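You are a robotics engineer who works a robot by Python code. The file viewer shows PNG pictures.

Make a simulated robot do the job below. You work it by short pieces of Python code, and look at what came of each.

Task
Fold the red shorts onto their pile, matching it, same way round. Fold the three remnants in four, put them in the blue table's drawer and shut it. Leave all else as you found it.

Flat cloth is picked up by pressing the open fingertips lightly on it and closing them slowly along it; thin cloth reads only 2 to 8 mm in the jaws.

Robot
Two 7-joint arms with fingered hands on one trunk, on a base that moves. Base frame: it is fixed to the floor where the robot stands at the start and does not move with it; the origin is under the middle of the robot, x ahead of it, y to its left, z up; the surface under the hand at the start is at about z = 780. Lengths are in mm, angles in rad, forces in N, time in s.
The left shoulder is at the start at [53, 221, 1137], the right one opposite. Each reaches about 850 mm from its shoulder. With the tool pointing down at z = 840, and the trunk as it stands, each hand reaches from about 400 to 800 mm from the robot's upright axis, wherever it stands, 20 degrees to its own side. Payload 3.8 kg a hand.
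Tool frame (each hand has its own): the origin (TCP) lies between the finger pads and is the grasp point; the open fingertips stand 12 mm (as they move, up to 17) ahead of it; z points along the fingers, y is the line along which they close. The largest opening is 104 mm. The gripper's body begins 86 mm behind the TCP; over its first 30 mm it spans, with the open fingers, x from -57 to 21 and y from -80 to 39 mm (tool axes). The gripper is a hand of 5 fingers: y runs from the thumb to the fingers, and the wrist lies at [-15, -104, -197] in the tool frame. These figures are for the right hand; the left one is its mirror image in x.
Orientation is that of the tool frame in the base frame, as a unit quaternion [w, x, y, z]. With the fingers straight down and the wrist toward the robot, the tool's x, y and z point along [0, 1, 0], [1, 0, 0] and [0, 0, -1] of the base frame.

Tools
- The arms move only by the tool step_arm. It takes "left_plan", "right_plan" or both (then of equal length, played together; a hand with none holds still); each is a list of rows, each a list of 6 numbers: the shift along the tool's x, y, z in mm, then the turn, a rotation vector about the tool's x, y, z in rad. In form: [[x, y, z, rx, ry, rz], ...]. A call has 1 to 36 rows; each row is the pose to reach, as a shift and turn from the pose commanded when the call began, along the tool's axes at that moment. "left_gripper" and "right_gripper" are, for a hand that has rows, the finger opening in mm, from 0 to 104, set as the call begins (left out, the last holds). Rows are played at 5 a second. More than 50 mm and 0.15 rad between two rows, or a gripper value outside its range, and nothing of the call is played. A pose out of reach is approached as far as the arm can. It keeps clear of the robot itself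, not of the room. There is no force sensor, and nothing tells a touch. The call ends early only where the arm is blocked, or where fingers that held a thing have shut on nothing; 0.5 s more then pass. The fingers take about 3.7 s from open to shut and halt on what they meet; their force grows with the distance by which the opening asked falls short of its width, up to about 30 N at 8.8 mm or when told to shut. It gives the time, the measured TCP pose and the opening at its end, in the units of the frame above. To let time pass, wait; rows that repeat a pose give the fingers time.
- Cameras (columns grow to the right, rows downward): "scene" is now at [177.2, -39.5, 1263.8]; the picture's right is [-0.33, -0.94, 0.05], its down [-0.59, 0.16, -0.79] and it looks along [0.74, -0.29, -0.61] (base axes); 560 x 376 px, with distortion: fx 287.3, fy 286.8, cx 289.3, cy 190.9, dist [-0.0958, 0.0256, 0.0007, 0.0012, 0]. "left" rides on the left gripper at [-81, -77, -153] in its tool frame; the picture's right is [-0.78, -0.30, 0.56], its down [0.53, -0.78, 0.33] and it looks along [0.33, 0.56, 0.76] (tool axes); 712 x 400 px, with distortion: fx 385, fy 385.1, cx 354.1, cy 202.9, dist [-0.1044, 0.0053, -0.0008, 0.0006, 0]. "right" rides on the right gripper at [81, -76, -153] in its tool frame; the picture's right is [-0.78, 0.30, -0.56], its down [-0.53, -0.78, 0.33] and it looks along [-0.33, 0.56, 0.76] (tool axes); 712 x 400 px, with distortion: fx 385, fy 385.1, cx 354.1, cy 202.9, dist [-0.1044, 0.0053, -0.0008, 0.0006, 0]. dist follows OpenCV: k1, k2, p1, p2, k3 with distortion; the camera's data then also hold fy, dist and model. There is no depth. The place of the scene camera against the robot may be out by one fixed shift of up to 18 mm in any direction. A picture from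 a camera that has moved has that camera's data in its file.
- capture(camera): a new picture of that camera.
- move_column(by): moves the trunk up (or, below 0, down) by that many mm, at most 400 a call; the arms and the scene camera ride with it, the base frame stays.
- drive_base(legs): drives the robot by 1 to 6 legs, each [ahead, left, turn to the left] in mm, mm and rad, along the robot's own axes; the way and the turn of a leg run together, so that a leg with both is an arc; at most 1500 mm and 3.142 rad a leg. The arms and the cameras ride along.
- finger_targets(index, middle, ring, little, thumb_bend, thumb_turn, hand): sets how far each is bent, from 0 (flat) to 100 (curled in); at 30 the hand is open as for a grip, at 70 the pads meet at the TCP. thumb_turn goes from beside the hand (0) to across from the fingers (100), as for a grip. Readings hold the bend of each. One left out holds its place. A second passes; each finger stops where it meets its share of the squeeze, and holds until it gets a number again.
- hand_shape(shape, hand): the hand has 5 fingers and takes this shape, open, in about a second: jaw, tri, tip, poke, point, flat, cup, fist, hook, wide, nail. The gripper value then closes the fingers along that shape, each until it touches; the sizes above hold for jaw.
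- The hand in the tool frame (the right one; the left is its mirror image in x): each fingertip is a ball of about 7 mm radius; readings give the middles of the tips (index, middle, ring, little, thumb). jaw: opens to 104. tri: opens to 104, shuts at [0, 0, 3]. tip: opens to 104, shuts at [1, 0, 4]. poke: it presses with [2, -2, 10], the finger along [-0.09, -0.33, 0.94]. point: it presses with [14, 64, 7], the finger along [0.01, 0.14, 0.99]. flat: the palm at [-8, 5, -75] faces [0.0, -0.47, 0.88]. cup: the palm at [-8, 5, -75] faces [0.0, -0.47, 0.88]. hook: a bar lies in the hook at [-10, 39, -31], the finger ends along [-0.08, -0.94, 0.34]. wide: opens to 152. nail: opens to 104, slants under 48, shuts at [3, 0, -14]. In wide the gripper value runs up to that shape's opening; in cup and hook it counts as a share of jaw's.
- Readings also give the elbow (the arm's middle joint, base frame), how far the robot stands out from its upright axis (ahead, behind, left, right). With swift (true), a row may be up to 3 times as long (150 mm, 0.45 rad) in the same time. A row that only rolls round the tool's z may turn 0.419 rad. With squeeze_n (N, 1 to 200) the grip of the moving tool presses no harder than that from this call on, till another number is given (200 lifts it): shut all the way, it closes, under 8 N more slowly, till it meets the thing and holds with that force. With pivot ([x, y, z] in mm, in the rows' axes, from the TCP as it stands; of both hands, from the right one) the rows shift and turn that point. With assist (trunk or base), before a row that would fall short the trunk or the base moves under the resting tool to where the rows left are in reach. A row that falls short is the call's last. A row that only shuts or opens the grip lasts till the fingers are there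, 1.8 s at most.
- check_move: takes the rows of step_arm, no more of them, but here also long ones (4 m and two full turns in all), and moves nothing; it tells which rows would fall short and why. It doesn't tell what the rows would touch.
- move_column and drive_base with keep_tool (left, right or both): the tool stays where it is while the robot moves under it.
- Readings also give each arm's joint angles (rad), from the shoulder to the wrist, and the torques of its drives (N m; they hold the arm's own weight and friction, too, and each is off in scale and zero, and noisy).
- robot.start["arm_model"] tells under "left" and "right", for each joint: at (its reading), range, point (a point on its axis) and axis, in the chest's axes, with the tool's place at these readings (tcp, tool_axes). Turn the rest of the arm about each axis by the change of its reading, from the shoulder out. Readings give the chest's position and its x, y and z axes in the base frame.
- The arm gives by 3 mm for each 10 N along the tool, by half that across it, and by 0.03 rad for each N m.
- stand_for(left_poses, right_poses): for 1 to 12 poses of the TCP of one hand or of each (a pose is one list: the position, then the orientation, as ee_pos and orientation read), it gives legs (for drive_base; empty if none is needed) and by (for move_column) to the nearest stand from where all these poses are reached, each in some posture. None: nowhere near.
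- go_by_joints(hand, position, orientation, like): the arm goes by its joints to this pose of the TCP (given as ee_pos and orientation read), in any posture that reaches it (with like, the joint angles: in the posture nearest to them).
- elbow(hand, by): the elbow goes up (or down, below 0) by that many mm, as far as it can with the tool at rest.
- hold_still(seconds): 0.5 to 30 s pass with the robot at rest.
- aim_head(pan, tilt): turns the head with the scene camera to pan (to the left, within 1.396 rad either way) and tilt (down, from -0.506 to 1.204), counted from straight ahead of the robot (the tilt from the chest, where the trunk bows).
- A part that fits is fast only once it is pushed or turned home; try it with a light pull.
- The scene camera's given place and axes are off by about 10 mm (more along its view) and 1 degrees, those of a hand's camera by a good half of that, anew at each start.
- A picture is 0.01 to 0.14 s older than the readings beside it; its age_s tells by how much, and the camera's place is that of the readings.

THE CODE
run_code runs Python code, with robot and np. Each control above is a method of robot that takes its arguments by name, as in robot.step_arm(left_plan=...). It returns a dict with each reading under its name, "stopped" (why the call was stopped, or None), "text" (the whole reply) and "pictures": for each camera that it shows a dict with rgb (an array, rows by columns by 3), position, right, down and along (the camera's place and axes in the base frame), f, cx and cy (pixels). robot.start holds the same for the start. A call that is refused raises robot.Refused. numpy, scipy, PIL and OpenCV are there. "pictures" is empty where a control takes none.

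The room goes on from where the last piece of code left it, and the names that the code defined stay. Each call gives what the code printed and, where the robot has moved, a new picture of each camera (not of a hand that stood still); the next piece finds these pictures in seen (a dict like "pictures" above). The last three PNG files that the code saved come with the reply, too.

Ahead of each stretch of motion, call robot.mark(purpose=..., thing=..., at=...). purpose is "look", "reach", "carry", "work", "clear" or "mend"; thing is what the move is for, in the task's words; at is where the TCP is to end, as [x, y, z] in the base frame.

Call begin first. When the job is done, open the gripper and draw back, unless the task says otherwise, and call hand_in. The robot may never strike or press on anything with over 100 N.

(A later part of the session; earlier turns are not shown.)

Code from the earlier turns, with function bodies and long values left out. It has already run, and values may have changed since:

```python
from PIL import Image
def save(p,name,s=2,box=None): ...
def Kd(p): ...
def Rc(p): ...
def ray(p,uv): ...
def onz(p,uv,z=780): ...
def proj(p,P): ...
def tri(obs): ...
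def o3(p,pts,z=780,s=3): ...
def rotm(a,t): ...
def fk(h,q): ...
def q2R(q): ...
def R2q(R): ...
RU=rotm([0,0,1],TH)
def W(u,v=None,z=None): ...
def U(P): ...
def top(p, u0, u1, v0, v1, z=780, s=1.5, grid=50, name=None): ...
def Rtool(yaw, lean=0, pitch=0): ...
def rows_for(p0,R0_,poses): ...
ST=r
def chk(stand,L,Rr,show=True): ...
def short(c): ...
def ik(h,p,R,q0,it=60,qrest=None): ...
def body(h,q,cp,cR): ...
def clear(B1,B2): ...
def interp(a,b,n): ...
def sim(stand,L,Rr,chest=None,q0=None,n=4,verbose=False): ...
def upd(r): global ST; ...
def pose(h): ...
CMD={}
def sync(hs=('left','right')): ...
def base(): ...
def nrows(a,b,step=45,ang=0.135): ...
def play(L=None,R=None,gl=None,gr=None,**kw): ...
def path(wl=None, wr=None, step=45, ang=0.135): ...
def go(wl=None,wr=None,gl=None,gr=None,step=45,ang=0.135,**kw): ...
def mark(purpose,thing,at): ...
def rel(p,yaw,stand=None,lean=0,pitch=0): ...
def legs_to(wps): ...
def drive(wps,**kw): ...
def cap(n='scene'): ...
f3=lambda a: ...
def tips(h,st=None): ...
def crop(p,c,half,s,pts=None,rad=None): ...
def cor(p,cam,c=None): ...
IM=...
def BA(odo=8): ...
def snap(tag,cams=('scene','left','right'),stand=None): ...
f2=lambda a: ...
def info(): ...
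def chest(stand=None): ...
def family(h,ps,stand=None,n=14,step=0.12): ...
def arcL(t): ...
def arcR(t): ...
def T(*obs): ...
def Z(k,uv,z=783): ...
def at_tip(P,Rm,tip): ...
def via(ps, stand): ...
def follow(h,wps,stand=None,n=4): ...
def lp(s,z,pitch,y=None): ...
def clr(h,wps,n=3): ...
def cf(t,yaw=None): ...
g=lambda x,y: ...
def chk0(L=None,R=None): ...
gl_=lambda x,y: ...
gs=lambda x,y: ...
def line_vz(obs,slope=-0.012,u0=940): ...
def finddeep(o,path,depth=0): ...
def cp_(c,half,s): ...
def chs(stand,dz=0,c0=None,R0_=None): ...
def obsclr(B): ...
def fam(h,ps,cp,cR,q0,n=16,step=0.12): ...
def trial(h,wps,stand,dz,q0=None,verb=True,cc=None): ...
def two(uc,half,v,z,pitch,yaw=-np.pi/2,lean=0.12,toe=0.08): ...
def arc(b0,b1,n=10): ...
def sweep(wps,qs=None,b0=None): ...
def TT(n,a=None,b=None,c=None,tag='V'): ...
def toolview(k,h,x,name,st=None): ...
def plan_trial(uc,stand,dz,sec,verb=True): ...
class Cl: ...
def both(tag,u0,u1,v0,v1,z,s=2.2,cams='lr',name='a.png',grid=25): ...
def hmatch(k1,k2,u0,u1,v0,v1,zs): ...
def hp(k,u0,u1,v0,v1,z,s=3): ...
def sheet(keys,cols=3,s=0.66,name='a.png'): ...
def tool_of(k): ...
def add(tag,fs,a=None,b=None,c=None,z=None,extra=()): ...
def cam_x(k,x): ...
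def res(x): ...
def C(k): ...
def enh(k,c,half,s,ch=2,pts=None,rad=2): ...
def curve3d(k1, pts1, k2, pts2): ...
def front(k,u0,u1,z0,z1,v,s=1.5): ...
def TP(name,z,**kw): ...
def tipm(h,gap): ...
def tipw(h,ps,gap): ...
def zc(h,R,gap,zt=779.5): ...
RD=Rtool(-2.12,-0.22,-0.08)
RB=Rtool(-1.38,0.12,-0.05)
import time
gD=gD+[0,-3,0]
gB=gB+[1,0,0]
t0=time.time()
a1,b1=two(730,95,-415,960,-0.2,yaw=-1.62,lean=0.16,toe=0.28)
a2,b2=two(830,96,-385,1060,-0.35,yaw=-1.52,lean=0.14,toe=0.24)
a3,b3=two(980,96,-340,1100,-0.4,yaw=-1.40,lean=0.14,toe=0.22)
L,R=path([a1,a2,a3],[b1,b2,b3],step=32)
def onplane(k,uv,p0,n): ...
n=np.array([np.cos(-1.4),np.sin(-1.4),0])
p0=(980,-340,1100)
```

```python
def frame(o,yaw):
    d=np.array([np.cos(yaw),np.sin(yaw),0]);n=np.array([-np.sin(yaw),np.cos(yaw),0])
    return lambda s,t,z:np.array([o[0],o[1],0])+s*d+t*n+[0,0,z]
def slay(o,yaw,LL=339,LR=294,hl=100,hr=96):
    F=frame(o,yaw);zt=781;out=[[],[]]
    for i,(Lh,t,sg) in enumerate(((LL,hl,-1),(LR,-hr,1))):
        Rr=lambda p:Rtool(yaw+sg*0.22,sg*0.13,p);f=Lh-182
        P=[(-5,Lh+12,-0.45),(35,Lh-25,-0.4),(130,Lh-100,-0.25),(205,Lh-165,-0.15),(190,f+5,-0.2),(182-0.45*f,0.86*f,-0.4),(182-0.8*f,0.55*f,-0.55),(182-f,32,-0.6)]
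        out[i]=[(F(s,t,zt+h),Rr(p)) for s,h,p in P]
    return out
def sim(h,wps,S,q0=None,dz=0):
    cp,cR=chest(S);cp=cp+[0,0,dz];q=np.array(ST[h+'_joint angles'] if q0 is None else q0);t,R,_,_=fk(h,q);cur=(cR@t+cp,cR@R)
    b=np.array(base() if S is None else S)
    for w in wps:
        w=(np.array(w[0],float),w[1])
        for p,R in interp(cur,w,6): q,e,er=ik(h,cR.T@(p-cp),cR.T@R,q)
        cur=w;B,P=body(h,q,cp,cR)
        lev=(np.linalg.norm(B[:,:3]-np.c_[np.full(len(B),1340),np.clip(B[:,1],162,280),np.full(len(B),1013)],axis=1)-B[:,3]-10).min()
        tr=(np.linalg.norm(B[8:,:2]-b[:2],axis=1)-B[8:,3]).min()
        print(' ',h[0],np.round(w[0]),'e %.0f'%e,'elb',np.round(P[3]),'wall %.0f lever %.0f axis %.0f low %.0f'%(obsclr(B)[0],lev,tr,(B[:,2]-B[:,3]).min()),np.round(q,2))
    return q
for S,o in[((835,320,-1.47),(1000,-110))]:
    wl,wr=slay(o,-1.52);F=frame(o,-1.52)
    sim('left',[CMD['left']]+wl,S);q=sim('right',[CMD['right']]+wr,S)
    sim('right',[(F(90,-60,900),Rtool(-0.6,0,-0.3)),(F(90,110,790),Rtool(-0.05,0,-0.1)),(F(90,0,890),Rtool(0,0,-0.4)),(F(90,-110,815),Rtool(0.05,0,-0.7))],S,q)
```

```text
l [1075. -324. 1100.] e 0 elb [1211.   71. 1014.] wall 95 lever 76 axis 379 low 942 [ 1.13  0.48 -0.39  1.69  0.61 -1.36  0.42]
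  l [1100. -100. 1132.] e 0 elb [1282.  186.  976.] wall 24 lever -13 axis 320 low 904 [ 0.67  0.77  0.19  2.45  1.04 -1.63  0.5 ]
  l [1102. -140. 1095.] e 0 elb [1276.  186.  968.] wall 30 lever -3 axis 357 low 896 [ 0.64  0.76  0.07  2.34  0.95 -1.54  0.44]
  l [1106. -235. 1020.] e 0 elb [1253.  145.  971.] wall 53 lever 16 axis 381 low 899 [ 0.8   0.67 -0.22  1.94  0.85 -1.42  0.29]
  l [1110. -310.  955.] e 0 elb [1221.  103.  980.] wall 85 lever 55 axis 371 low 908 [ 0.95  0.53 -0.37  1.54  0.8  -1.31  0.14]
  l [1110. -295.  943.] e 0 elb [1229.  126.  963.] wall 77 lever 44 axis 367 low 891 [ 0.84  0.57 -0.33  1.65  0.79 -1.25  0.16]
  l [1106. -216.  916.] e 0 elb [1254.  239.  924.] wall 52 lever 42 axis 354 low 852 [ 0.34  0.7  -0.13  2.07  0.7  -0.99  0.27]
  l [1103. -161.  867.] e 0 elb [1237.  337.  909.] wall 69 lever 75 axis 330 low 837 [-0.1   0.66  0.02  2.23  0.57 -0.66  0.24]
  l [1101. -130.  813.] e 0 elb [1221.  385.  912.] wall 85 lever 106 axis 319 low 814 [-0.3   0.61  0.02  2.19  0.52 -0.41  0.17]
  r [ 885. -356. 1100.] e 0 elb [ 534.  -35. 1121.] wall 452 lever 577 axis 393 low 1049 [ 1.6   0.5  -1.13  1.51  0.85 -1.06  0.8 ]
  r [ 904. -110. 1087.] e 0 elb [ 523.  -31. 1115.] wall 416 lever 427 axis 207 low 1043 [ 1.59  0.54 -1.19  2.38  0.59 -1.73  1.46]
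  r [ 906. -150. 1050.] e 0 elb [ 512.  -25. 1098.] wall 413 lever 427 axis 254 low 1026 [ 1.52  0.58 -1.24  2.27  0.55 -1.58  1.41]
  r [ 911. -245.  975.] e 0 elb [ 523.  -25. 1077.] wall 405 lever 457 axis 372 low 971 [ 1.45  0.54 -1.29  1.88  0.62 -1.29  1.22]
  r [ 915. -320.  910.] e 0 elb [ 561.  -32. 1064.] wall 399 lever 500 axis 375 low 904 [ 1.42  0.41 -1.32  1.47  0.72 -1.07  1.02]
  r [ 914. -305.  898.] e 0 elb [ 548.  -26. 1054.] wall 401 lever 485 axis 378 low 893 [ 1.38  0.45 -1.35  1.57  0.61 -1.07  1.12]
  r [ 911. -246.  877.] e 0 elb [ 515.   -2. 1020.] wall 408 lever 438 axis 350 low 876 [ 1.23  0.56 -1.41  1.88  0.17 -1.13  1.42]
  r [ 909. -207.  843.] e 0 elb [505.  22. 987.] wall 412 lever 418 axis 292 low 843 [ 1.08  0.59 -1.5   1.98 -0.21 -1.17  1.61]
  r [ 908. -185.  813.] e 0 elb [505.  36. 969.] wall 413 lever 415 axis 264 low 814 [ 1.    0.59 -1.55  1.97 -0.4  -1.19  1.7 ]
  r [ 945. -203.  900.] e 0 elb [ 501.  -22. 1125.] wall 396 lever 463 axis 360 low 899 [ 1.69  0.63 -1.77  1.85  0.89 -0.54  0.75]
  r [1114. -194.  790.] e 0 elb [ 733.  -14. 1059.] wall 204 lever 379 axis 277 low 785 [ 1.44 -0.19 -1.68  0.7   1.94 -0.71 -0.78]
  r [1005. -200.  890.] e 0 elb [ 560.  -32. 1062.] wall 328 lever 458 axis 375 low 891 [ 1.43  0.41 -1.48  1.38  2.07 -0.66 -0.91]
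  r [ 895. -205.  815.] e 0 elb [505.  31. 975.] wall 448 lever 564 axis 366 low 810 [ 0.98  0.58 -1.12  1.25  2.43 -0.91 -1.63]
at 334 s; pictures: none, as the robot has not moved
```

```python
for S,o,yw in[((770,290,-1.28),(980,-110),-1.42),((750,280,-1.15),(975,-100),-1.35)]:
    print(S)
    wl,wr=slay(o,yw);F=frame(o,yw)
    sim('left',[CMD['left']]+wl,S);q=sim('right',[CMD['right']]+wr,S)
    sim('right',[(F(90,-60,900),Rtool(-0.6,0,-0.3)),(F(90,110,790),Rtool(yw+1.5,0,-0.1)),(F(90,0,890),Rtool(yw+1.55,0,-0.4)),(F(90,-110,815),Rtool(yw+1.57,0,-0.7))],S,q)
```

```text
(770, 290, -1.28)
  l [1075. -324. 1100.] e 0 elb [1166.   93. 1023.] wall 140 lever 105 axis 370 low 951 [ 1.19  0.39 -0.44  1.57  0.72 -1.3   0.28]
  l [1078.  -90. 1132.] e 0 elb [1230.  221.  980.] wall 76 lever 33 axis 314 low 908 [ 0.75  0.74  0.06  2.41  1.03 -1.61  0.5 ]
  l [1084. -130. 1095.] e 0 elb [1223.  218.  972.] wall 83 lever 42 axis 350 low 900 [ 0.74  0.72 -0.06  2.3   0.95 -1.52  0.43]
  l [1098. -224. 1020.] e 0 elb [1202.  173.  974.] wall 104 lever 61 axis 376 low 902 [ 0.88  0.6  -0.32  1.9   0.85 -1.41  0.28]
  l [1110. -298.  955.] e 0 elb [1174.  127.  985.] wall 132 lever 90 axis 364 low 913 [ 1.01  0.46 -0.45  1.48  0.8  -1.29  0.12]
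  l [1107. -283.  943.] e 0 elb [1180.  150.  967.] wall 126 lever 85 axis 361 low 895 [ 0.9   0.5  -0.43  1.6   0.79 -1.24  0.15]
  l [1096. -205.  916.] e 0 elb [1193.  263.  924.] wall 113 lever 90 axis 352 low 852 [ 0.44  0.67 -0.26  2.04  0.71 -0.99  0.26]
  l [1087. -151.  867.] e 0 elb [1172.  358.  910.] wall 134 lever 130 axis 336 low 838 [ 0.01  0.69 -0.12  2.19  0.58 -0.65  0.25]
  l [1083. -120.  813.] e 0 elb [1152.  404.  911.] wall 154 lever 165 axis 326 low 814 [-0.2   0.66 -0.1   2.16  0.52 -0.41  0.19]
  r [ 885. -356. 1100.] e 0 elb [ 498. -107. 1118.] wall 452 lever 577 axis 409 low 1046 [ 1.58  0.65 -1.12  1.72  0.74 -1.22  1.  ]
  r [ 884. -119. 1087.] e 0 elb [ 512. -110. 1117.] wall 451 lever 460 axis 196 low 1045 [ 1.59  0.6  -1.17  2.45  0.61 -1.82  1.51]
  r [ 890. -159. 1050.] e 0 elb [ 494. -103. 1099.] wall 443 lever 456 axis 243 low 1027 [ 1.52  0.66 -1.22  2.36  0.56 -1.66  1.46]
  r [ 905. -253.  975.] e 0 elb [ 494.  -99. 1077.] wall 424 lever 476 axis 361 low 971 [ 1.43  0.66 -1.27  2.    0.61 -1.34  1.28]
  r [ 916. -327.  910.] e 0 elb [ 524. -103. 1063.] wall 409 lever 510 axis 392 low 904 [ 1.4   0.55 -1.31  1.61  0.69 -1.13  1.1 ]
  r [ 914. -312.  898.] e 0 elb [ 513.  -98. 1053.] wall 414 lever 498 axis 393 low 893 [ 1.35  0.59 -1.33  1.7   0.58 -1.12  1.19]
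  r [ 905. -255.  877.] e 0 elb [ 483.  -78. 1024.] wall 429 lever 459 axis 339 low 876 [ 1.21  0.68 -1.4   1.99  0.14 -1.19  1.48]
  r [ 899. -216.  843.] e 0 elb [475. -58. 992.] wall 438 lever 444 axis 281 low 843 [ 1.07  0.69 -1.5   2.07 -0.24 -1.25  1.66]
  r [ 896. -194.  813.] e 0 elb [475. -46. 975.] wall 442 lever 443 axis 253 low 814 [ 0.99  0.68 -1.57  2.05 -0.42 -1.28  1.75]
  r [ 934. -208.  900.] e 0 elb [ 470.  -95. 1095.] wall 407 lever 475 axis 347 low 899 [ 1.53  0.75 -1.61  2.    0.67 -0.75  0.92]
  r [1102. -182.  790.] e 0 elb [ 687.  -83. 1058.] wall 214 lever 396 axis 310 low 785 [ 1.45 -0.01 -1.67  0.93  1.83 -0.67 -0.63]
  r [ 994. -199.  890.] e 0 elb [ 524. -102. 1059.] wall 337 lever 464 axis 391 low 891 [ 1.4   0.55 -1.44  1.5   2.01 -0.64 -0.85]
  r [ 885. -216.  815.] e 0 elb [455. -36. 976.] wall 456 lever 577 axis 382 low 810 [ 0.89  0.73 -1.06  1.41  2.44 -0.83 -1.62]
(750, 280, -1.15)
  l [1075. -324. 1100.] e 0 elb [1144.  107. 1036.] wall 162 lever 123 axis 358 low 964 [ 1.26  0.28 -0.51  1.44  0.76 -1.24  0.2 ]
  l [1071.  -73. 1132.] e 0 elb [1210.  246.  983.] wall 96 lever 51 axis 301 low 911 [ 0.84  0.69 -0.07  2.41  1.   -1.61  0.52]
  l [1080. -112. 1095.] e 0 elb [1202.  243.  973.] wall 104 lever 61 axis 339 low 901 [ 0.81  0.66 -0.18  2.29  0.91 -1.52  0.45]
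  l [1101. -205. 1020.] e 0 elb [1183.  198.  976.] wall 123 lever 79 axis 369 low 904 [ 0.93  0.54 -0.4   1.88  0.82 -1.41  0.3 ]
  l [1117. -278.  955.] e 0 elb [1158.  151.  988.] wall 148 lever 102 axis 356 low 916 [ 1.05  0.39 -0.52  1.46  0.79 -1.28  0.14]
  l [1114. -263.  943.] e 0 elb [1162.  175.  970.] wall 144 lever 101 axis 353 low 898 [ 0.95  0.44 -0.5   1.58  0.77 -1.23  0.17]
  l [1097. -187.  916.] e 0 elb [1169.  286.  923.] wall 137 lever 112 axis 347 low 851 [ 0.52  0.62 -0.37  2.02  0.67 -1.    0.28]
  l [1085. -133.  867.] e 0 elb [1145.  379.  907.] wall 161 lever 161 axis 335 low 835 [ 0.11  0.68 -0.25  2.18  0.52 -0.67  0.3 ]
  l [1078. -102.  813.] e 0 elb [1121.  424.  906.] wall 185 lever 194 axis 313 low 814 [-0.11  0.67 -0.23  2.16  0.44 -0.43  0.26]
  r [ 885. -356. 1100.] e 0 elb [ 489. -140. 1117.] wall 452 lever 577 axis 422 low 1045 [ 1.56  0.79 -1.09  1.84  0.72 -1.29  1.08]
  r [ 880. -116. 1087.] e 14 elb [ 518. -147. 1126.] wall 455 lever 468 axis 203 low 1054 [ 1.62  0.7  -1.16  2.48  0.67 -1.85  1.56]
  r [ 889. -155. 1050.] e 0 elb [ 489. -140. 1120.] wall 455 lever 465 axis 237 low 1048 [ 1.6   0.8  -1.28  2.45  0.62 -1.65  1.54]
  r [ 910. -248.  975.] e 0 elb [ 486. -136. 1097.] wall 428 lever 476 axis 354 low 971 [ 1.5   0.81 -1.34  2.1   0.64 -1.33  1.36]
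  r [ 926. -321.  910.] e 0 elb [ 515. -140. 1080.] wall 407 lever 504 axis 410 low 904 [ 1.45  0.7  -1.39  1.73  0.71 -1.11  1.18]
  r [ 923. -306.  898.] e 0 elb [ 505. -136. 1071.] wall 413 lever 493 axis 411 low 893 [ 1.41  0.74 -1.41  1.81  0.6  -1.11  1.28]
  r [ 910. -249.  877.] e 0 elb [ 479. -120. 1044.] wall 434 lever 460 axis 333 low 876 [ 1.27  0.81 -1.48  2.09  0.15 -1.2   1.57]
  r [ 902. -211.  843.] e 0 elb [ 474. -105. 1013.] wall 447 lever 450 axis 275 low 843 [ 1.12  0.8  -1.58  2.15 -0.25 -1.29  1.75]
  r [ 897. -189.  813.] e 0 elb [475. -95. 994.] wall 453 lever 451 axis 247 low 814 [ 1.04  0.78 -1.65  2.13 -0.43 -1.34  1.83]
  r [ 936. -201.  900.] e 0 elb [ 470. -131. 1098.] wall 405 lever 470 axis 338 low 899 [ 1.53  0.87 -1.63  2.11  0.57 -0.83  1.07]
  r [1102. -164.  790.] e 0 elb [ 675. -124. 1071.] wall 213 lever 380 axis 339 low 785 [ 1.5   0.15 -1.75  1.12  1.82 -0.59 -0.51]
  r [ 995. -188.  890.] e 0 elb [ 516. -139. 1071.] wall 335 lever 454 axis 394 low 891 [ 1.43  0.7  -1.5   1.62  2.04 -0.58 -0.83]
  r [ 887. -212.  815.] e 0 elb [441. -75. 990.] wall 452 lever 571 axis 399 low 810 [ 0.85  0.88 -1.07  1.51  2.55 -0.79 -1.69]
at 334 s; pictures: none, as the robot has not moved
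```

```python
S2=(760,300,-1.27)
mark('carry','purple remnant',CMD['left'][0])
r=drive([S2],keep_tool='both');print(r['stopped'],CMD['left'][0],CMD['right'][0],U(ST['left_elbow']))
O=(978,-122);YW=-1.42;F=frame(O,YW)
wl,wr=slay(O,YW,hl=99,hr=97)
w0l=[(F(110,99,1150),wl[0][1]),(wl[0][0]+[0,0,6],wl[0][1])];w0r=[(F(110,-97,1108),wr[0][1]),(wr[0][0]+[0,0,6],wr[0][1])]
sim('left',w0l,None);sim('right',w0r,None)
L,R=path(w0l,w0r,step=[28,20]);print(chk0(L,R))
```

```text
base [760.7  302.09  -1.27] stands out [720.0, 390.0, 390.0, 450.0]
None [1071.35 -324.38 1100.4 ] [ 882.14 -355.9  1100.4 ] [1150.97   97.11 1028.1 ]
  l [1092. -216. 1150.] e 0 elb [1195.  147. 1013.] wall 111 lever 64 axis 389 low 941 [ 1.1   0.55 -0.25  1.91  0.85 -1.48  0.31]
  l [1075. -102. 1138.] e 0 elb [1214.  210.  982.] wall 92 lever 48 axis 335 low 910 [ 0.84  0.68 -0.01  2.33  0.99 -1.62  0.45]
  r [ 899. -245. 1108.] e 0 elb [ 495.  -99. 1122.] wall 436 lever 502 axis 336 low 1050 [ 1.61  0.64 -1.16  2.04  0.63 -1.47  1.26]
  r [ 881. -132. 1093.] e 0 elb [ 499. -100. 1121.] wall 453 lever 468 axis 221 low 1049 [ 1.61  0.62 -1.17  2.39  0.62 -1.76  1.48]
OK
at 337 s; pictures: scene, right
```

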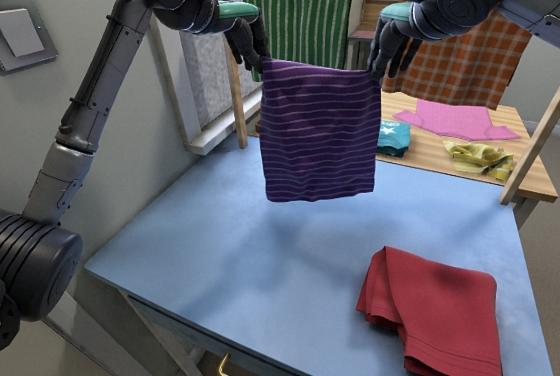

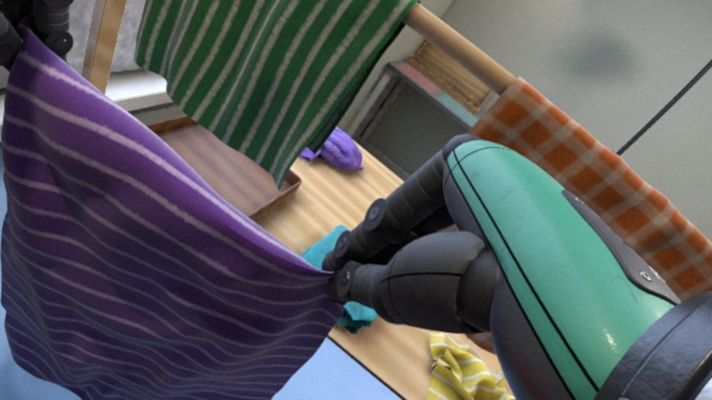

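```python
snap('e8')
Image.fromarray(enh('se8',(320,130),(80,85),6)).save('a.png')
print(T(('se7',(262.3,203.5)),('se8',(374,191))),T(('se7',(156,234.5)),('se8',(267,200))))
```

```text
(array([ 846.7, -349.5,  856.9]), [0.3, 0.3]) (array([1080.2, -308.6,  791.7]), [0.4, 0.4])
at 337 s; pictures: a.png
```

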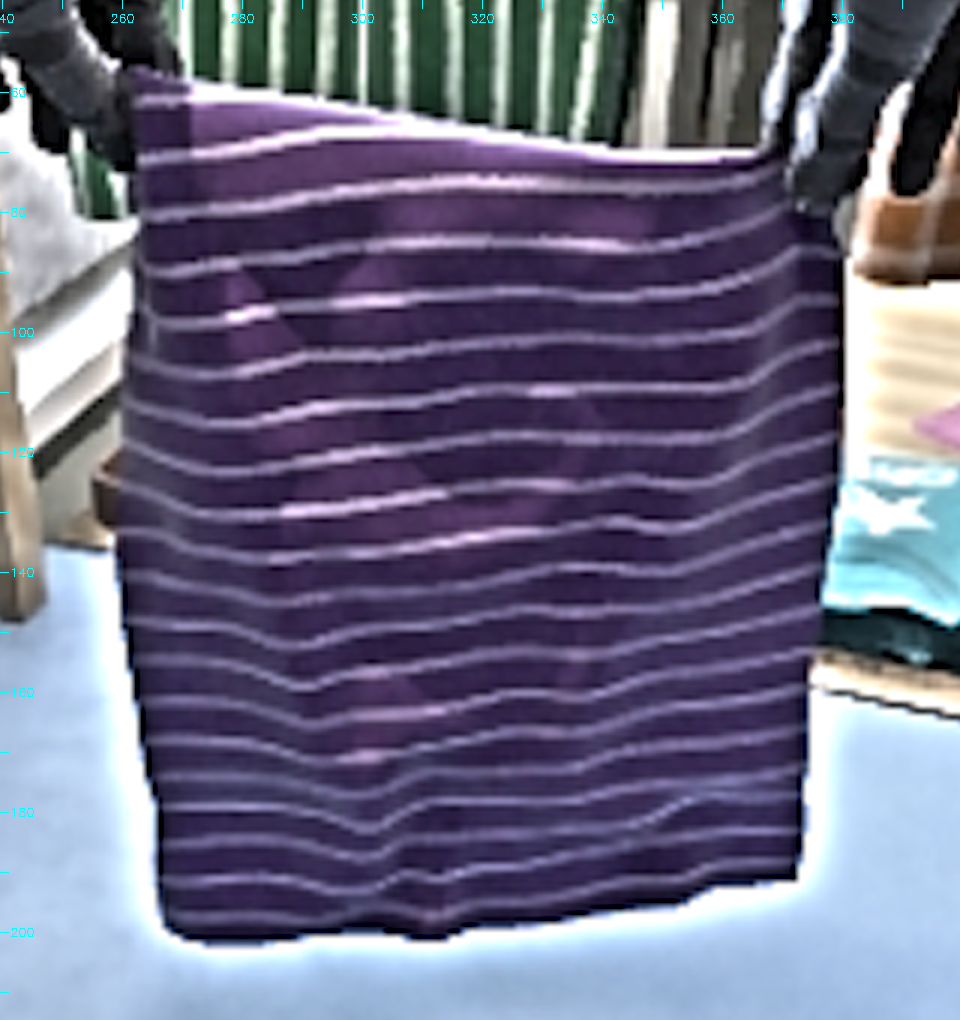

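```python
a_=cp_((320,130),(80,85),6)
n=np.array([np.cos(-1.4),np.sin(-1.4),0]);p0=(977,-340,1100)
for name,pts in(('left',[(150,100),(150,160),(150,217),(150,273),(150,320),(150,370),(135,410),(130,447),(125,487),(128,530),(135,577),(140,627),(145,660),(150,698),(155,740),(158,776),(162,806),(165,843),(170,882),(175,916),(175,938)]),
 ('mid',[(480,137),(480,181),(480,241),(480,293),(480,343),(480,394),(480,437),(480,488),(480,537),(480,580),(480,612),(480,658),(480,700),(480,737),(480,772),(480,801),(480,837),(480,870),(480,910),(480,930)]),
 ('right',[(815,250),(820,298),(825,347),(828,388),(825,437),(822,480),(820,524),(815,568),(812,607),(808,650),(803,690),(800,730),(798,770),(797,797),(795,830),(793,862),(795,880)])):
    P=np.array([onplane('se8',a_(*p),p0,n) for p in pts]);print(name,P[0],P[-1],np.round(np.linalg.norm(np.diff(P,axis=0),axis=1),1))
# period on the table, from the earlier close pictures
for k,pts in(('re0',[(185,239),(202,239),(218,241)]),('le0',[(508,232),(510,246),(514,260)]),('re2',[(134,367),(140,386)])):
    P=np.vstack([Z(k,p,783) for p in pts]);print(k,P,np.linalg.norm(np.diff(P,axis=0),axis=1))
```

```text
left [1067.8 -324.3 1105.7] [1083.  -321.7  777.3] [17.3 17.2 17.5 15.1 16.8 15.5 13.6 15.1 16.2 18.2 20.3 13.7 16.4 18.7 16.7 14.2 18.2 19.8 17.9 12.1]
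mid [ 973.6 -340.6 1098.8] [ 961.3 -342.7  802.2] [12.3 17.5 15.6 15.6 16.4 14.4 17.5 17.6 15.9 12.2 18.2 17.1 15.7 15.2 13.1 16.6 15.8 19.7 10.2]
right [ 879.3 -356.9 1072.6] [ 850.7 -361.8  844.9] [14.2 15.  12.8 15.7 14.2 15.  15.5 14.3 16.1 15.6 16.1 16.6 11.6 14.5 14.5  8.4]
re0 [[ 774.5 -346.2  783. ]
 [ 777.5 -362.3  783. ]
 [ 778.  -378.1  783. ]] [16.38 15.81]
le0 [[ 776.5 -378.1  783. ]
 [ 775.4 -360.3  783. ]
 [ 772.5 -343.1  783. ]] [17.83 17.44]
re2 [[ 626.9 -311.6  783. ]
 [ 616.4 -302.1  783. ]] [14.16]
at 337 s; pictures: none, as the robot has not moved
```

```python
def slay(o,yaw,LL=325,LR=266,hl=97,hr=95,sf=172):
    F=frame(o,yaw);zt=781;out=[[],[]]
    for i,(Lh,t,sg) in enumerate(((LL,hl,-1),(LR,-hr,1))):
        Rr=lambda p:Rtool(yaw+sg*0.22,sg*0.13,p);f=Lh-sf
        P=[(-5,Lh+14,-0.45),(35,Lh-22,-0.4),(125,Lh-95,-0.25),(195,Lh-152,-0.15),(180,f+5,-0.2),(sf-0.45*f,0.86*f,-0.4),(sf-0.8*f,0.55*f,-0.55),(sf-f,32,-0.6)]
        out[i]=[(F(s,t,zt+h),Rr(p)) for s,h,p in P]
    return out
wl,wr=slay(O,YW)
w0l=[(F(110,97,1142),wl[0][1]),wl[0]];w0r=[(F(110,-95,1090),wr[0][1]),wr[0]]
L,R=path(w0l,w0r,step=[28,20]);assert chk0(L,R)=='OK'
mark('carry','purple remnant',wl[0][0])
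r=play(L,R)
snap('e9');save(IM['se9'][0],'a.png',2)
```

```text
left at [1072.4 -101.8 1119.9] err [-0.7  0.7 -0.1] rot 0.006 gap 0.0 elbow [1211.  223.  971.]
right at [ 882.6 -131.5 1060.9] err [-0.8 -0.2 -0.1] rot 0.008 gap 0.0 elbow [ 495.  -97. 1099.]
at 341 s; pictures: scene, right, left, a.png
```

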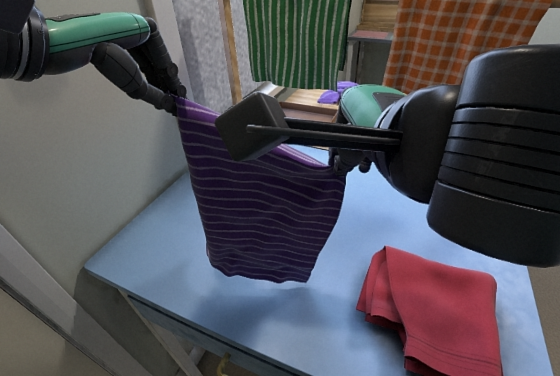

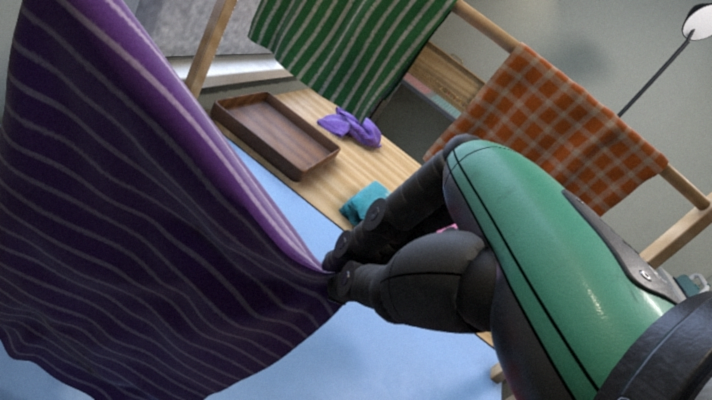

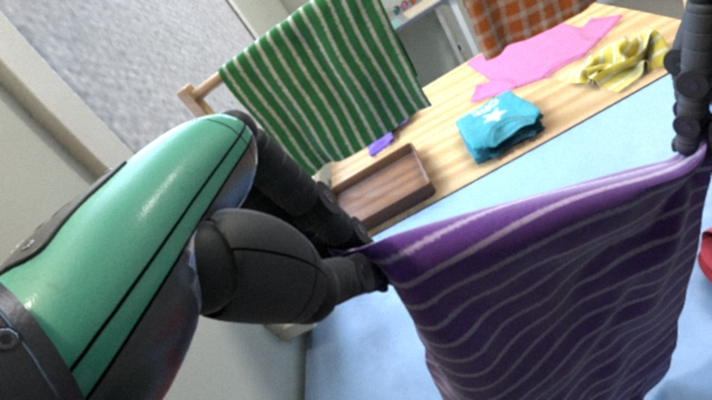

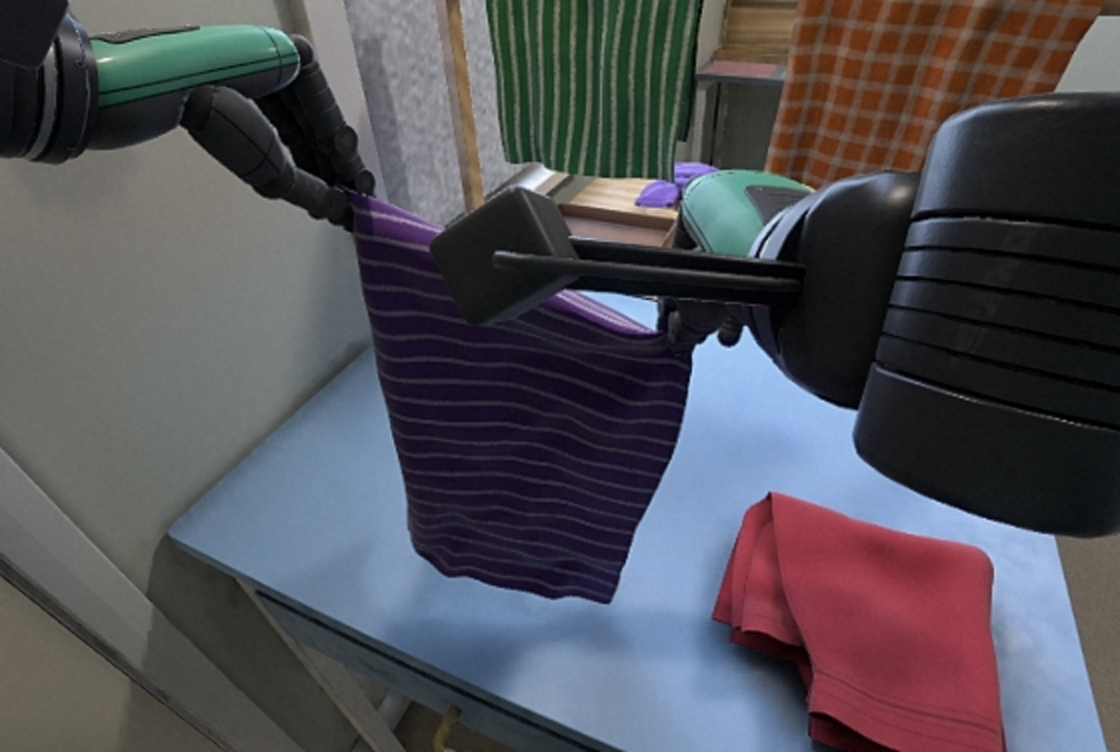

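```python
n=np.array([np.cos(YW),np.sin(YW),0]);p0=F(0,0,900)
print(onplane('se9',(306,301.5),p0,n),onplane('se9',(207,275),p0,n),onplane('se9',(260,293),p0,n))
dz=np.array([0,0,-8.])
pl=[(F(8,97,781+325-10),wl[0][1])]+[(p+dz,R_) for p,R_ in wl[1:3]]+[wl[3]]
pr=[(F(8,-95,781+266-10),wr[0][1])]+[(p+dz,R_) for p,R_ in wr[1:3]]+[wr[3]]
L,R=path(pl,pr,step=[14,18,24,24]);assert chk0(L,R)=='OK'
mark('work','purple remnant',pl[-1][0])
r=play(L,R)
snap('f0');save(IM['sf0'][0],'a.png',2);top(C('sf0'),820,1180,-380,-40,z=782,s=2.5,name='b.png')
```

```text
[ 918.5 -131.   727.6] [1120.6 -100.3  749.7] [1011.2 -117.   723.7]
left at [1102.3 -300.7  954.2] err [-0.9 -0.5  0.2] rot 0.002 gap 0.0 elbow [1156.  126.  988.]
right at [ 913.  -329.5  894.6] err [-0.4 -0.4 -0.4] rot 0.002 gap 0.0 elbow [ 524.  -95. 1061.]
at 347 s; pictures: scene, right, left, a.png, b.png
```

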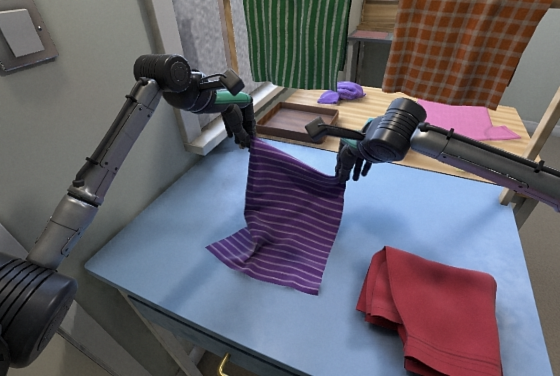

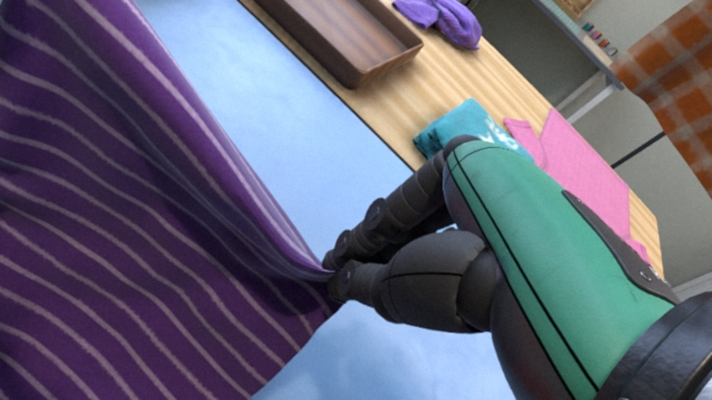

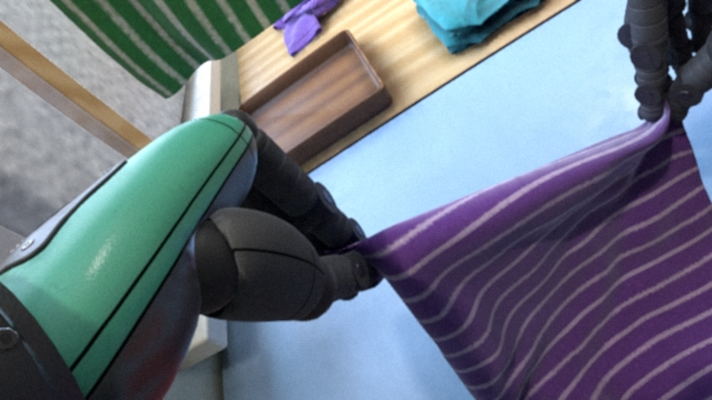

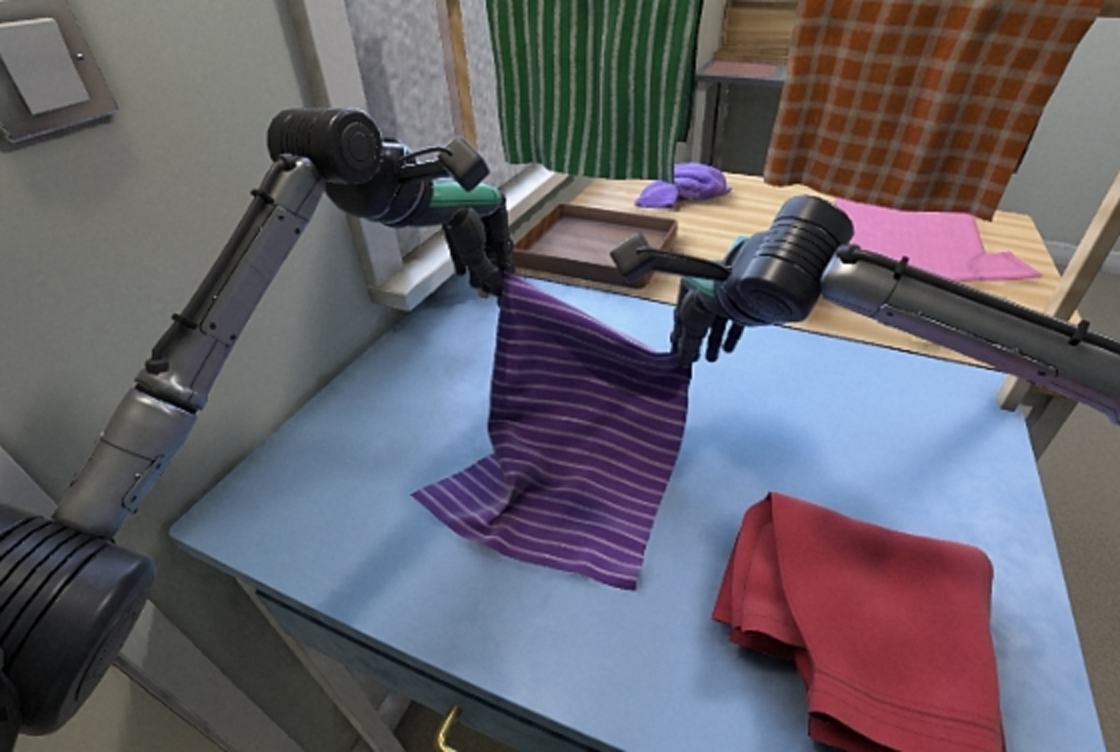

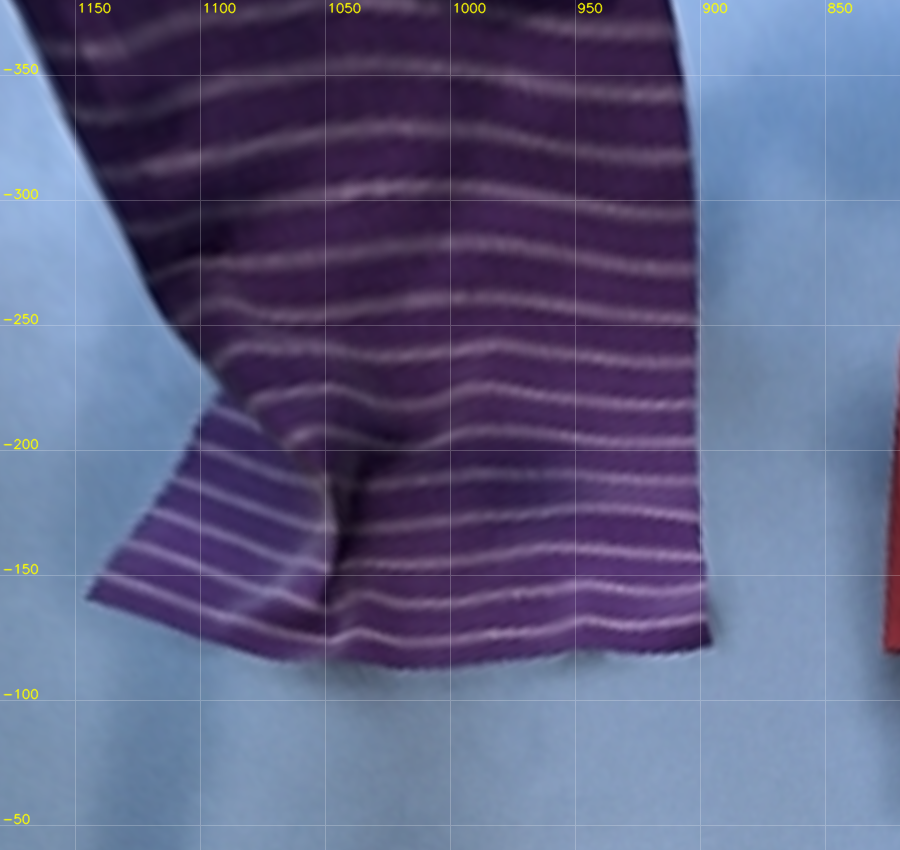

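```python
YW=-1.57;F=frame((1021,-125),YW)
def P_(h,s,t,z,p,toe=0.22,lean=0.12):
    sg=-1 if h=='l' else 1
    return (F(s,t,781+z),Rtool(YW+0.03+sg*toe,sg*lean,p))
pl=[P_('l',178,86,150,-0.2),P_('l',140,87,140,-0.3),P_('l',92,88,115,-0.42),P_('l',50,88,72,-0.55),P_('l',27,88,30,-0.6)]
pr=[P_('r',205,-107,100,-0.2),P_('r',165,-107,103,-0.3),P_('r',120,-107,88,-0.42),P_('r',85,-107,58,-0.55),P_('r',64,-107,30,-0.6)]
sim('left',pl,None);sim('right',pr,None)
L,R=path(pl,pr,step=[14,20,22,22,17]);assert chk0(L,R)=='OK'
mark('work','purple remnant',pl[-1][0])
r=play(L,R)
snap('f1');save(IM['sf1'][0],'a.png',2);top(C('sf1'),820,1220,-380,-40,z=785,s=2.5,name='b.png')
```

```text
l [1107. -303.  931.] e 0 elb [1157.  135.  978.] wall 149 lever 106 axis 358 low 906 [ 1.    0.42 -0.42  1.37  0.88 -1.2  -0.1 ]
  l [1108. -265.  921.] e 0 elb [1171.  187.  947.] wall 135 lever 100 axis 354 low 875 [ 0.78  0.52 -0.34  1.62  0.9  -1.11 -0.06]
  l [1109. -217.  896.] e 0 elb [1175.  259.  918.] wall 131 lever 108 axis 344 low 846 [ 0.49  0.61 -0.22  1.84  0.92 -0.94 -0.07]
  l [1109. -175.  853.] e 0 elb [1163.  332.  903.] wall 143 lever 133 axis 332 low 831 [ 0.17  0.64 -0.11  1.95  0.99 -0.66 -0.21]
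  l [1109. -152.  811.] e 0 elb [1158.  366.  904.] wall 147 lever 147 axis 330 low 812 [ 0.03  0.66 -0.11  1.93  1.11 -0.48 -0.38]
  r [ 914. -330.  881.] e 0 elb [ 534.  -93. 1051.] wall 397 lever 498 axis 384 low 877 [ 1.37  0.49 -1.36  1.55  0.52 -1.15  1.28]
  r [ 914. -290.  884.] e 0 elb [ 518.  -88. 1041.] wall 399 lever 464 axis 387 low 881 [ 1.33  0.54 -1.4   1.76  0.33 -1.24  1.44]
  r [ 914. -245.  869.] e 0 elb [ 511.  -78. 1021.] wall 401 lever 431 axis 335 low 868 [ 1.25  0.56 -1.47  1.92  0.08 -1.35  1.6 ]
  r [ 914. -210.  839.] e 0 elb [514. -66. 995.] wall 402 lever 412 axis 284 low 839 [ 1.16  0.53 -1.59  1.96 -0.2  -1.43  1.74]
  r [ 914. -189.  811.] e 0 elb [520. -56. 978.] wall 403 lever 408 axis 258 low 812 [ 1.09  0.5  -1.66  1.93 -0.35 -1.47  1.82]
left at [1109.  -151.8  811. ] err [-0.   0.2  0. ] rot 0.004 gap 0.0 elbow [1159.  367.  905.]
right at [ 914.4 -188.2  811.2] err [0.4 0.9 0.2] rot 0.009 gap 0.0 elbow [517. -54. 976.]
at 351 s; pictures: scene, right, left, a.png, b.png
```

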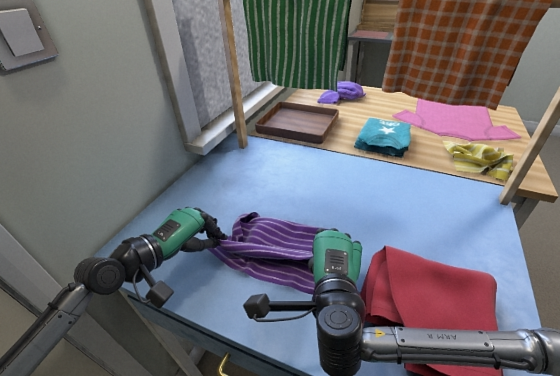

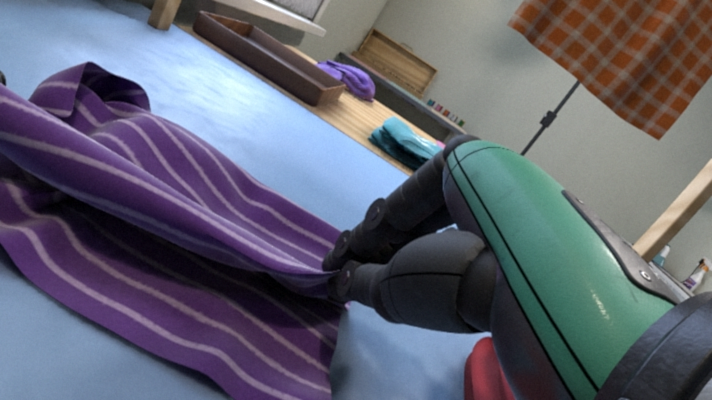

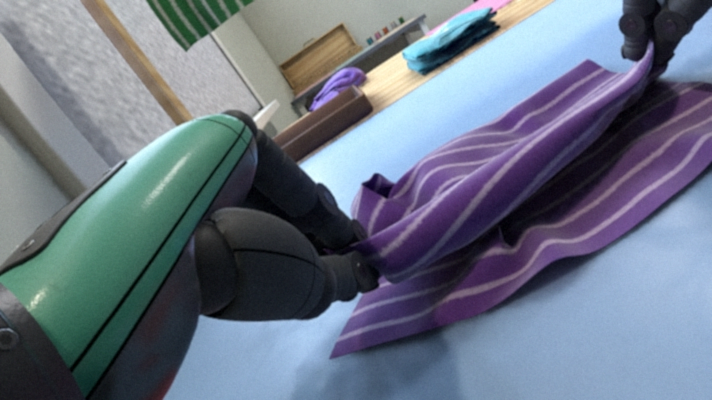

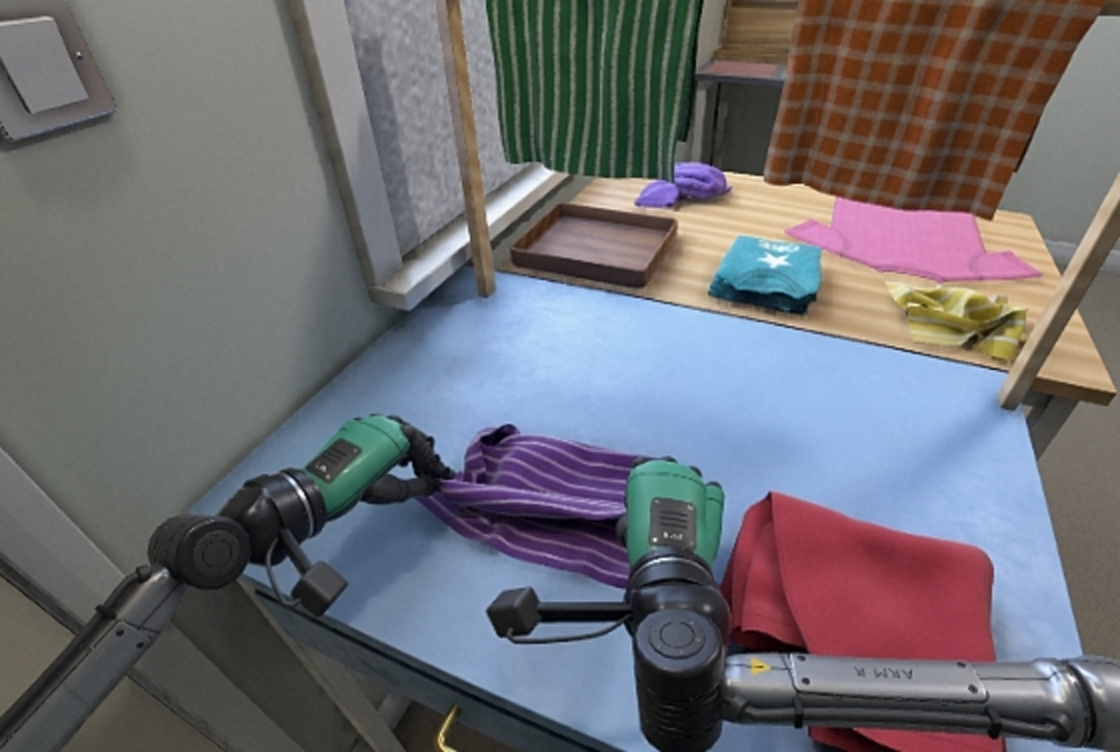

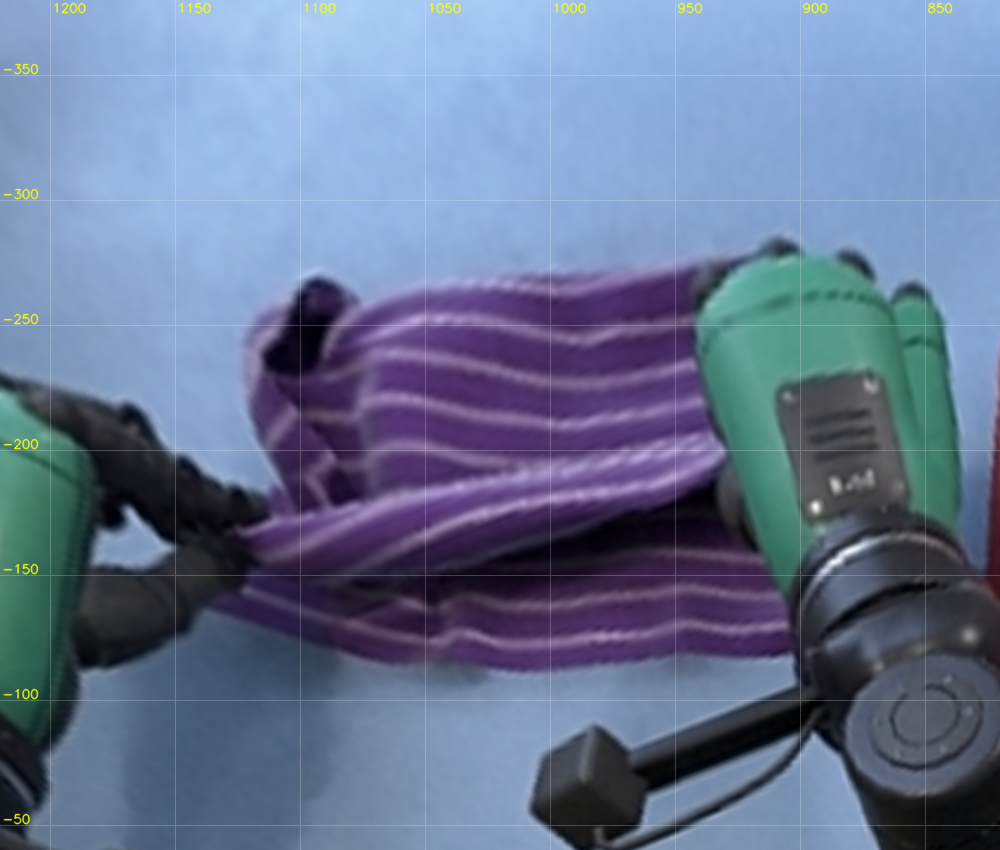

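```python
pl=[P_('l',25,90,31,-0.58),P_('l',20,95,33,-0.54),P_('l',12,103,35,-0.5),P_('l',2,113,38,-0.45),P_('l',-10,124,42,-0.42),P_('l',-20,134,55,-0.4),P_('l',-20,138,85,-0.35),P_('l',-15,138,120,-0.3)]
pr=[P_('r',62,-107,31,-0.58),P_('r',55,-107,33,-0.54),P_('r',43,-107,35,-0.5),P_('r',28,-107,38,-0.45),P_('r',12,-107,42,-0.42),P_('r',0,-107,55,-0.4),P_('r',-3,-110,85,-0.35),P_('r',0,-113,120,-0.3)]
sim('left',pl[4:],None);sim('right',pr[3:],None)
print(chk0(pl,pr));assert chk0(pl,pr)=='OK'
mark('clear','purple remnant',pl[-1][0])
r=play(pl,pr,gl=42,gr=42)
snap('f2');save(IM['sf2'][0],'a.png',2);top(C('sf2'),820,1220,-380,-40,z=785,s=2.5,name='b.png')
```

```text
l [1145. -115.  823.] e 0 elb [1190.  380.  935.] wall 111 lever 103 axis 365 low 822 [-0.01  0.81 -0.    1.99  1.16 -0.68 -0.26]
  l [1155. -105.  836.] e 0 elb [1198.  386.  945.] wall 101 lever 89 axis 373 low 835 [-0.04  0.85  0.06  2.02  1.2  -0.71 -0.25]
  l [1159. -105.  866.] e 0 elb [1212.  376.  958.] wall 94 lever 74 axis 386 low 864 [ 0.02  0.91  0.07  2.05  1.2  -0.82 -0.16]
  l [1159. -110.  901.] e 0 elb [1228.  358.  973.] wall 78 lever 61 axis 398 low 898 [ 0.15  0.97  0.04  2.06  1.22 -0.94 -0.06]
  r [ 914. -153.  819.] e 0 elb [519. -56. 978.] wall 401 lever 392 axis 241 low 818 [ 1.09  0.51 -1.59  2.05 -0.17 -1.53  1.72]
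  r [ 914. -137.  823.] e 0 elb [521. -56. 976.] wall 401 lever 386 axis 230 low 822 [ 1.08  0.5  -1.59  2.09 -0.15 -1.57  1.71]
  r [ 914. -125.  836.] e 0 elb [524. -57. 978.] wall 401 lever 380 axis 221 low 835 [ 1.09  0.49 -1.57  2.13 -0.11 -1.62  1.69]
  r [ 911. -122.  866.] e 0 elb [523. -64. 988.] wall 403 lever 381 axis 224 low 864 [ 1.13  0.5  -1.49  2.19  0.01 -1.67  1.63]
  r [ 908. -125.  901.] e 0 elb [ 524.  -71. 1001.] wall 405 lever 387 axis 234 low 898 [ 1.17  0.5  -1.4   2.23  0.16 -1.71  1.57]
OK
left at [1158.1 -109.9  900.6] err [-0.8 -0.1 -0.4] rot 0.005 gap 42.6 elbow [1225.  357.  968.]
right at [ 907.7 -125.4  900.7] err [-0.3 -0.3 -0.3] rot 0.004 gap 43.7 elbow [ 523.  -72. 1003.]
at 354 s; pictures: scene, right, left, a.png, b.png
```

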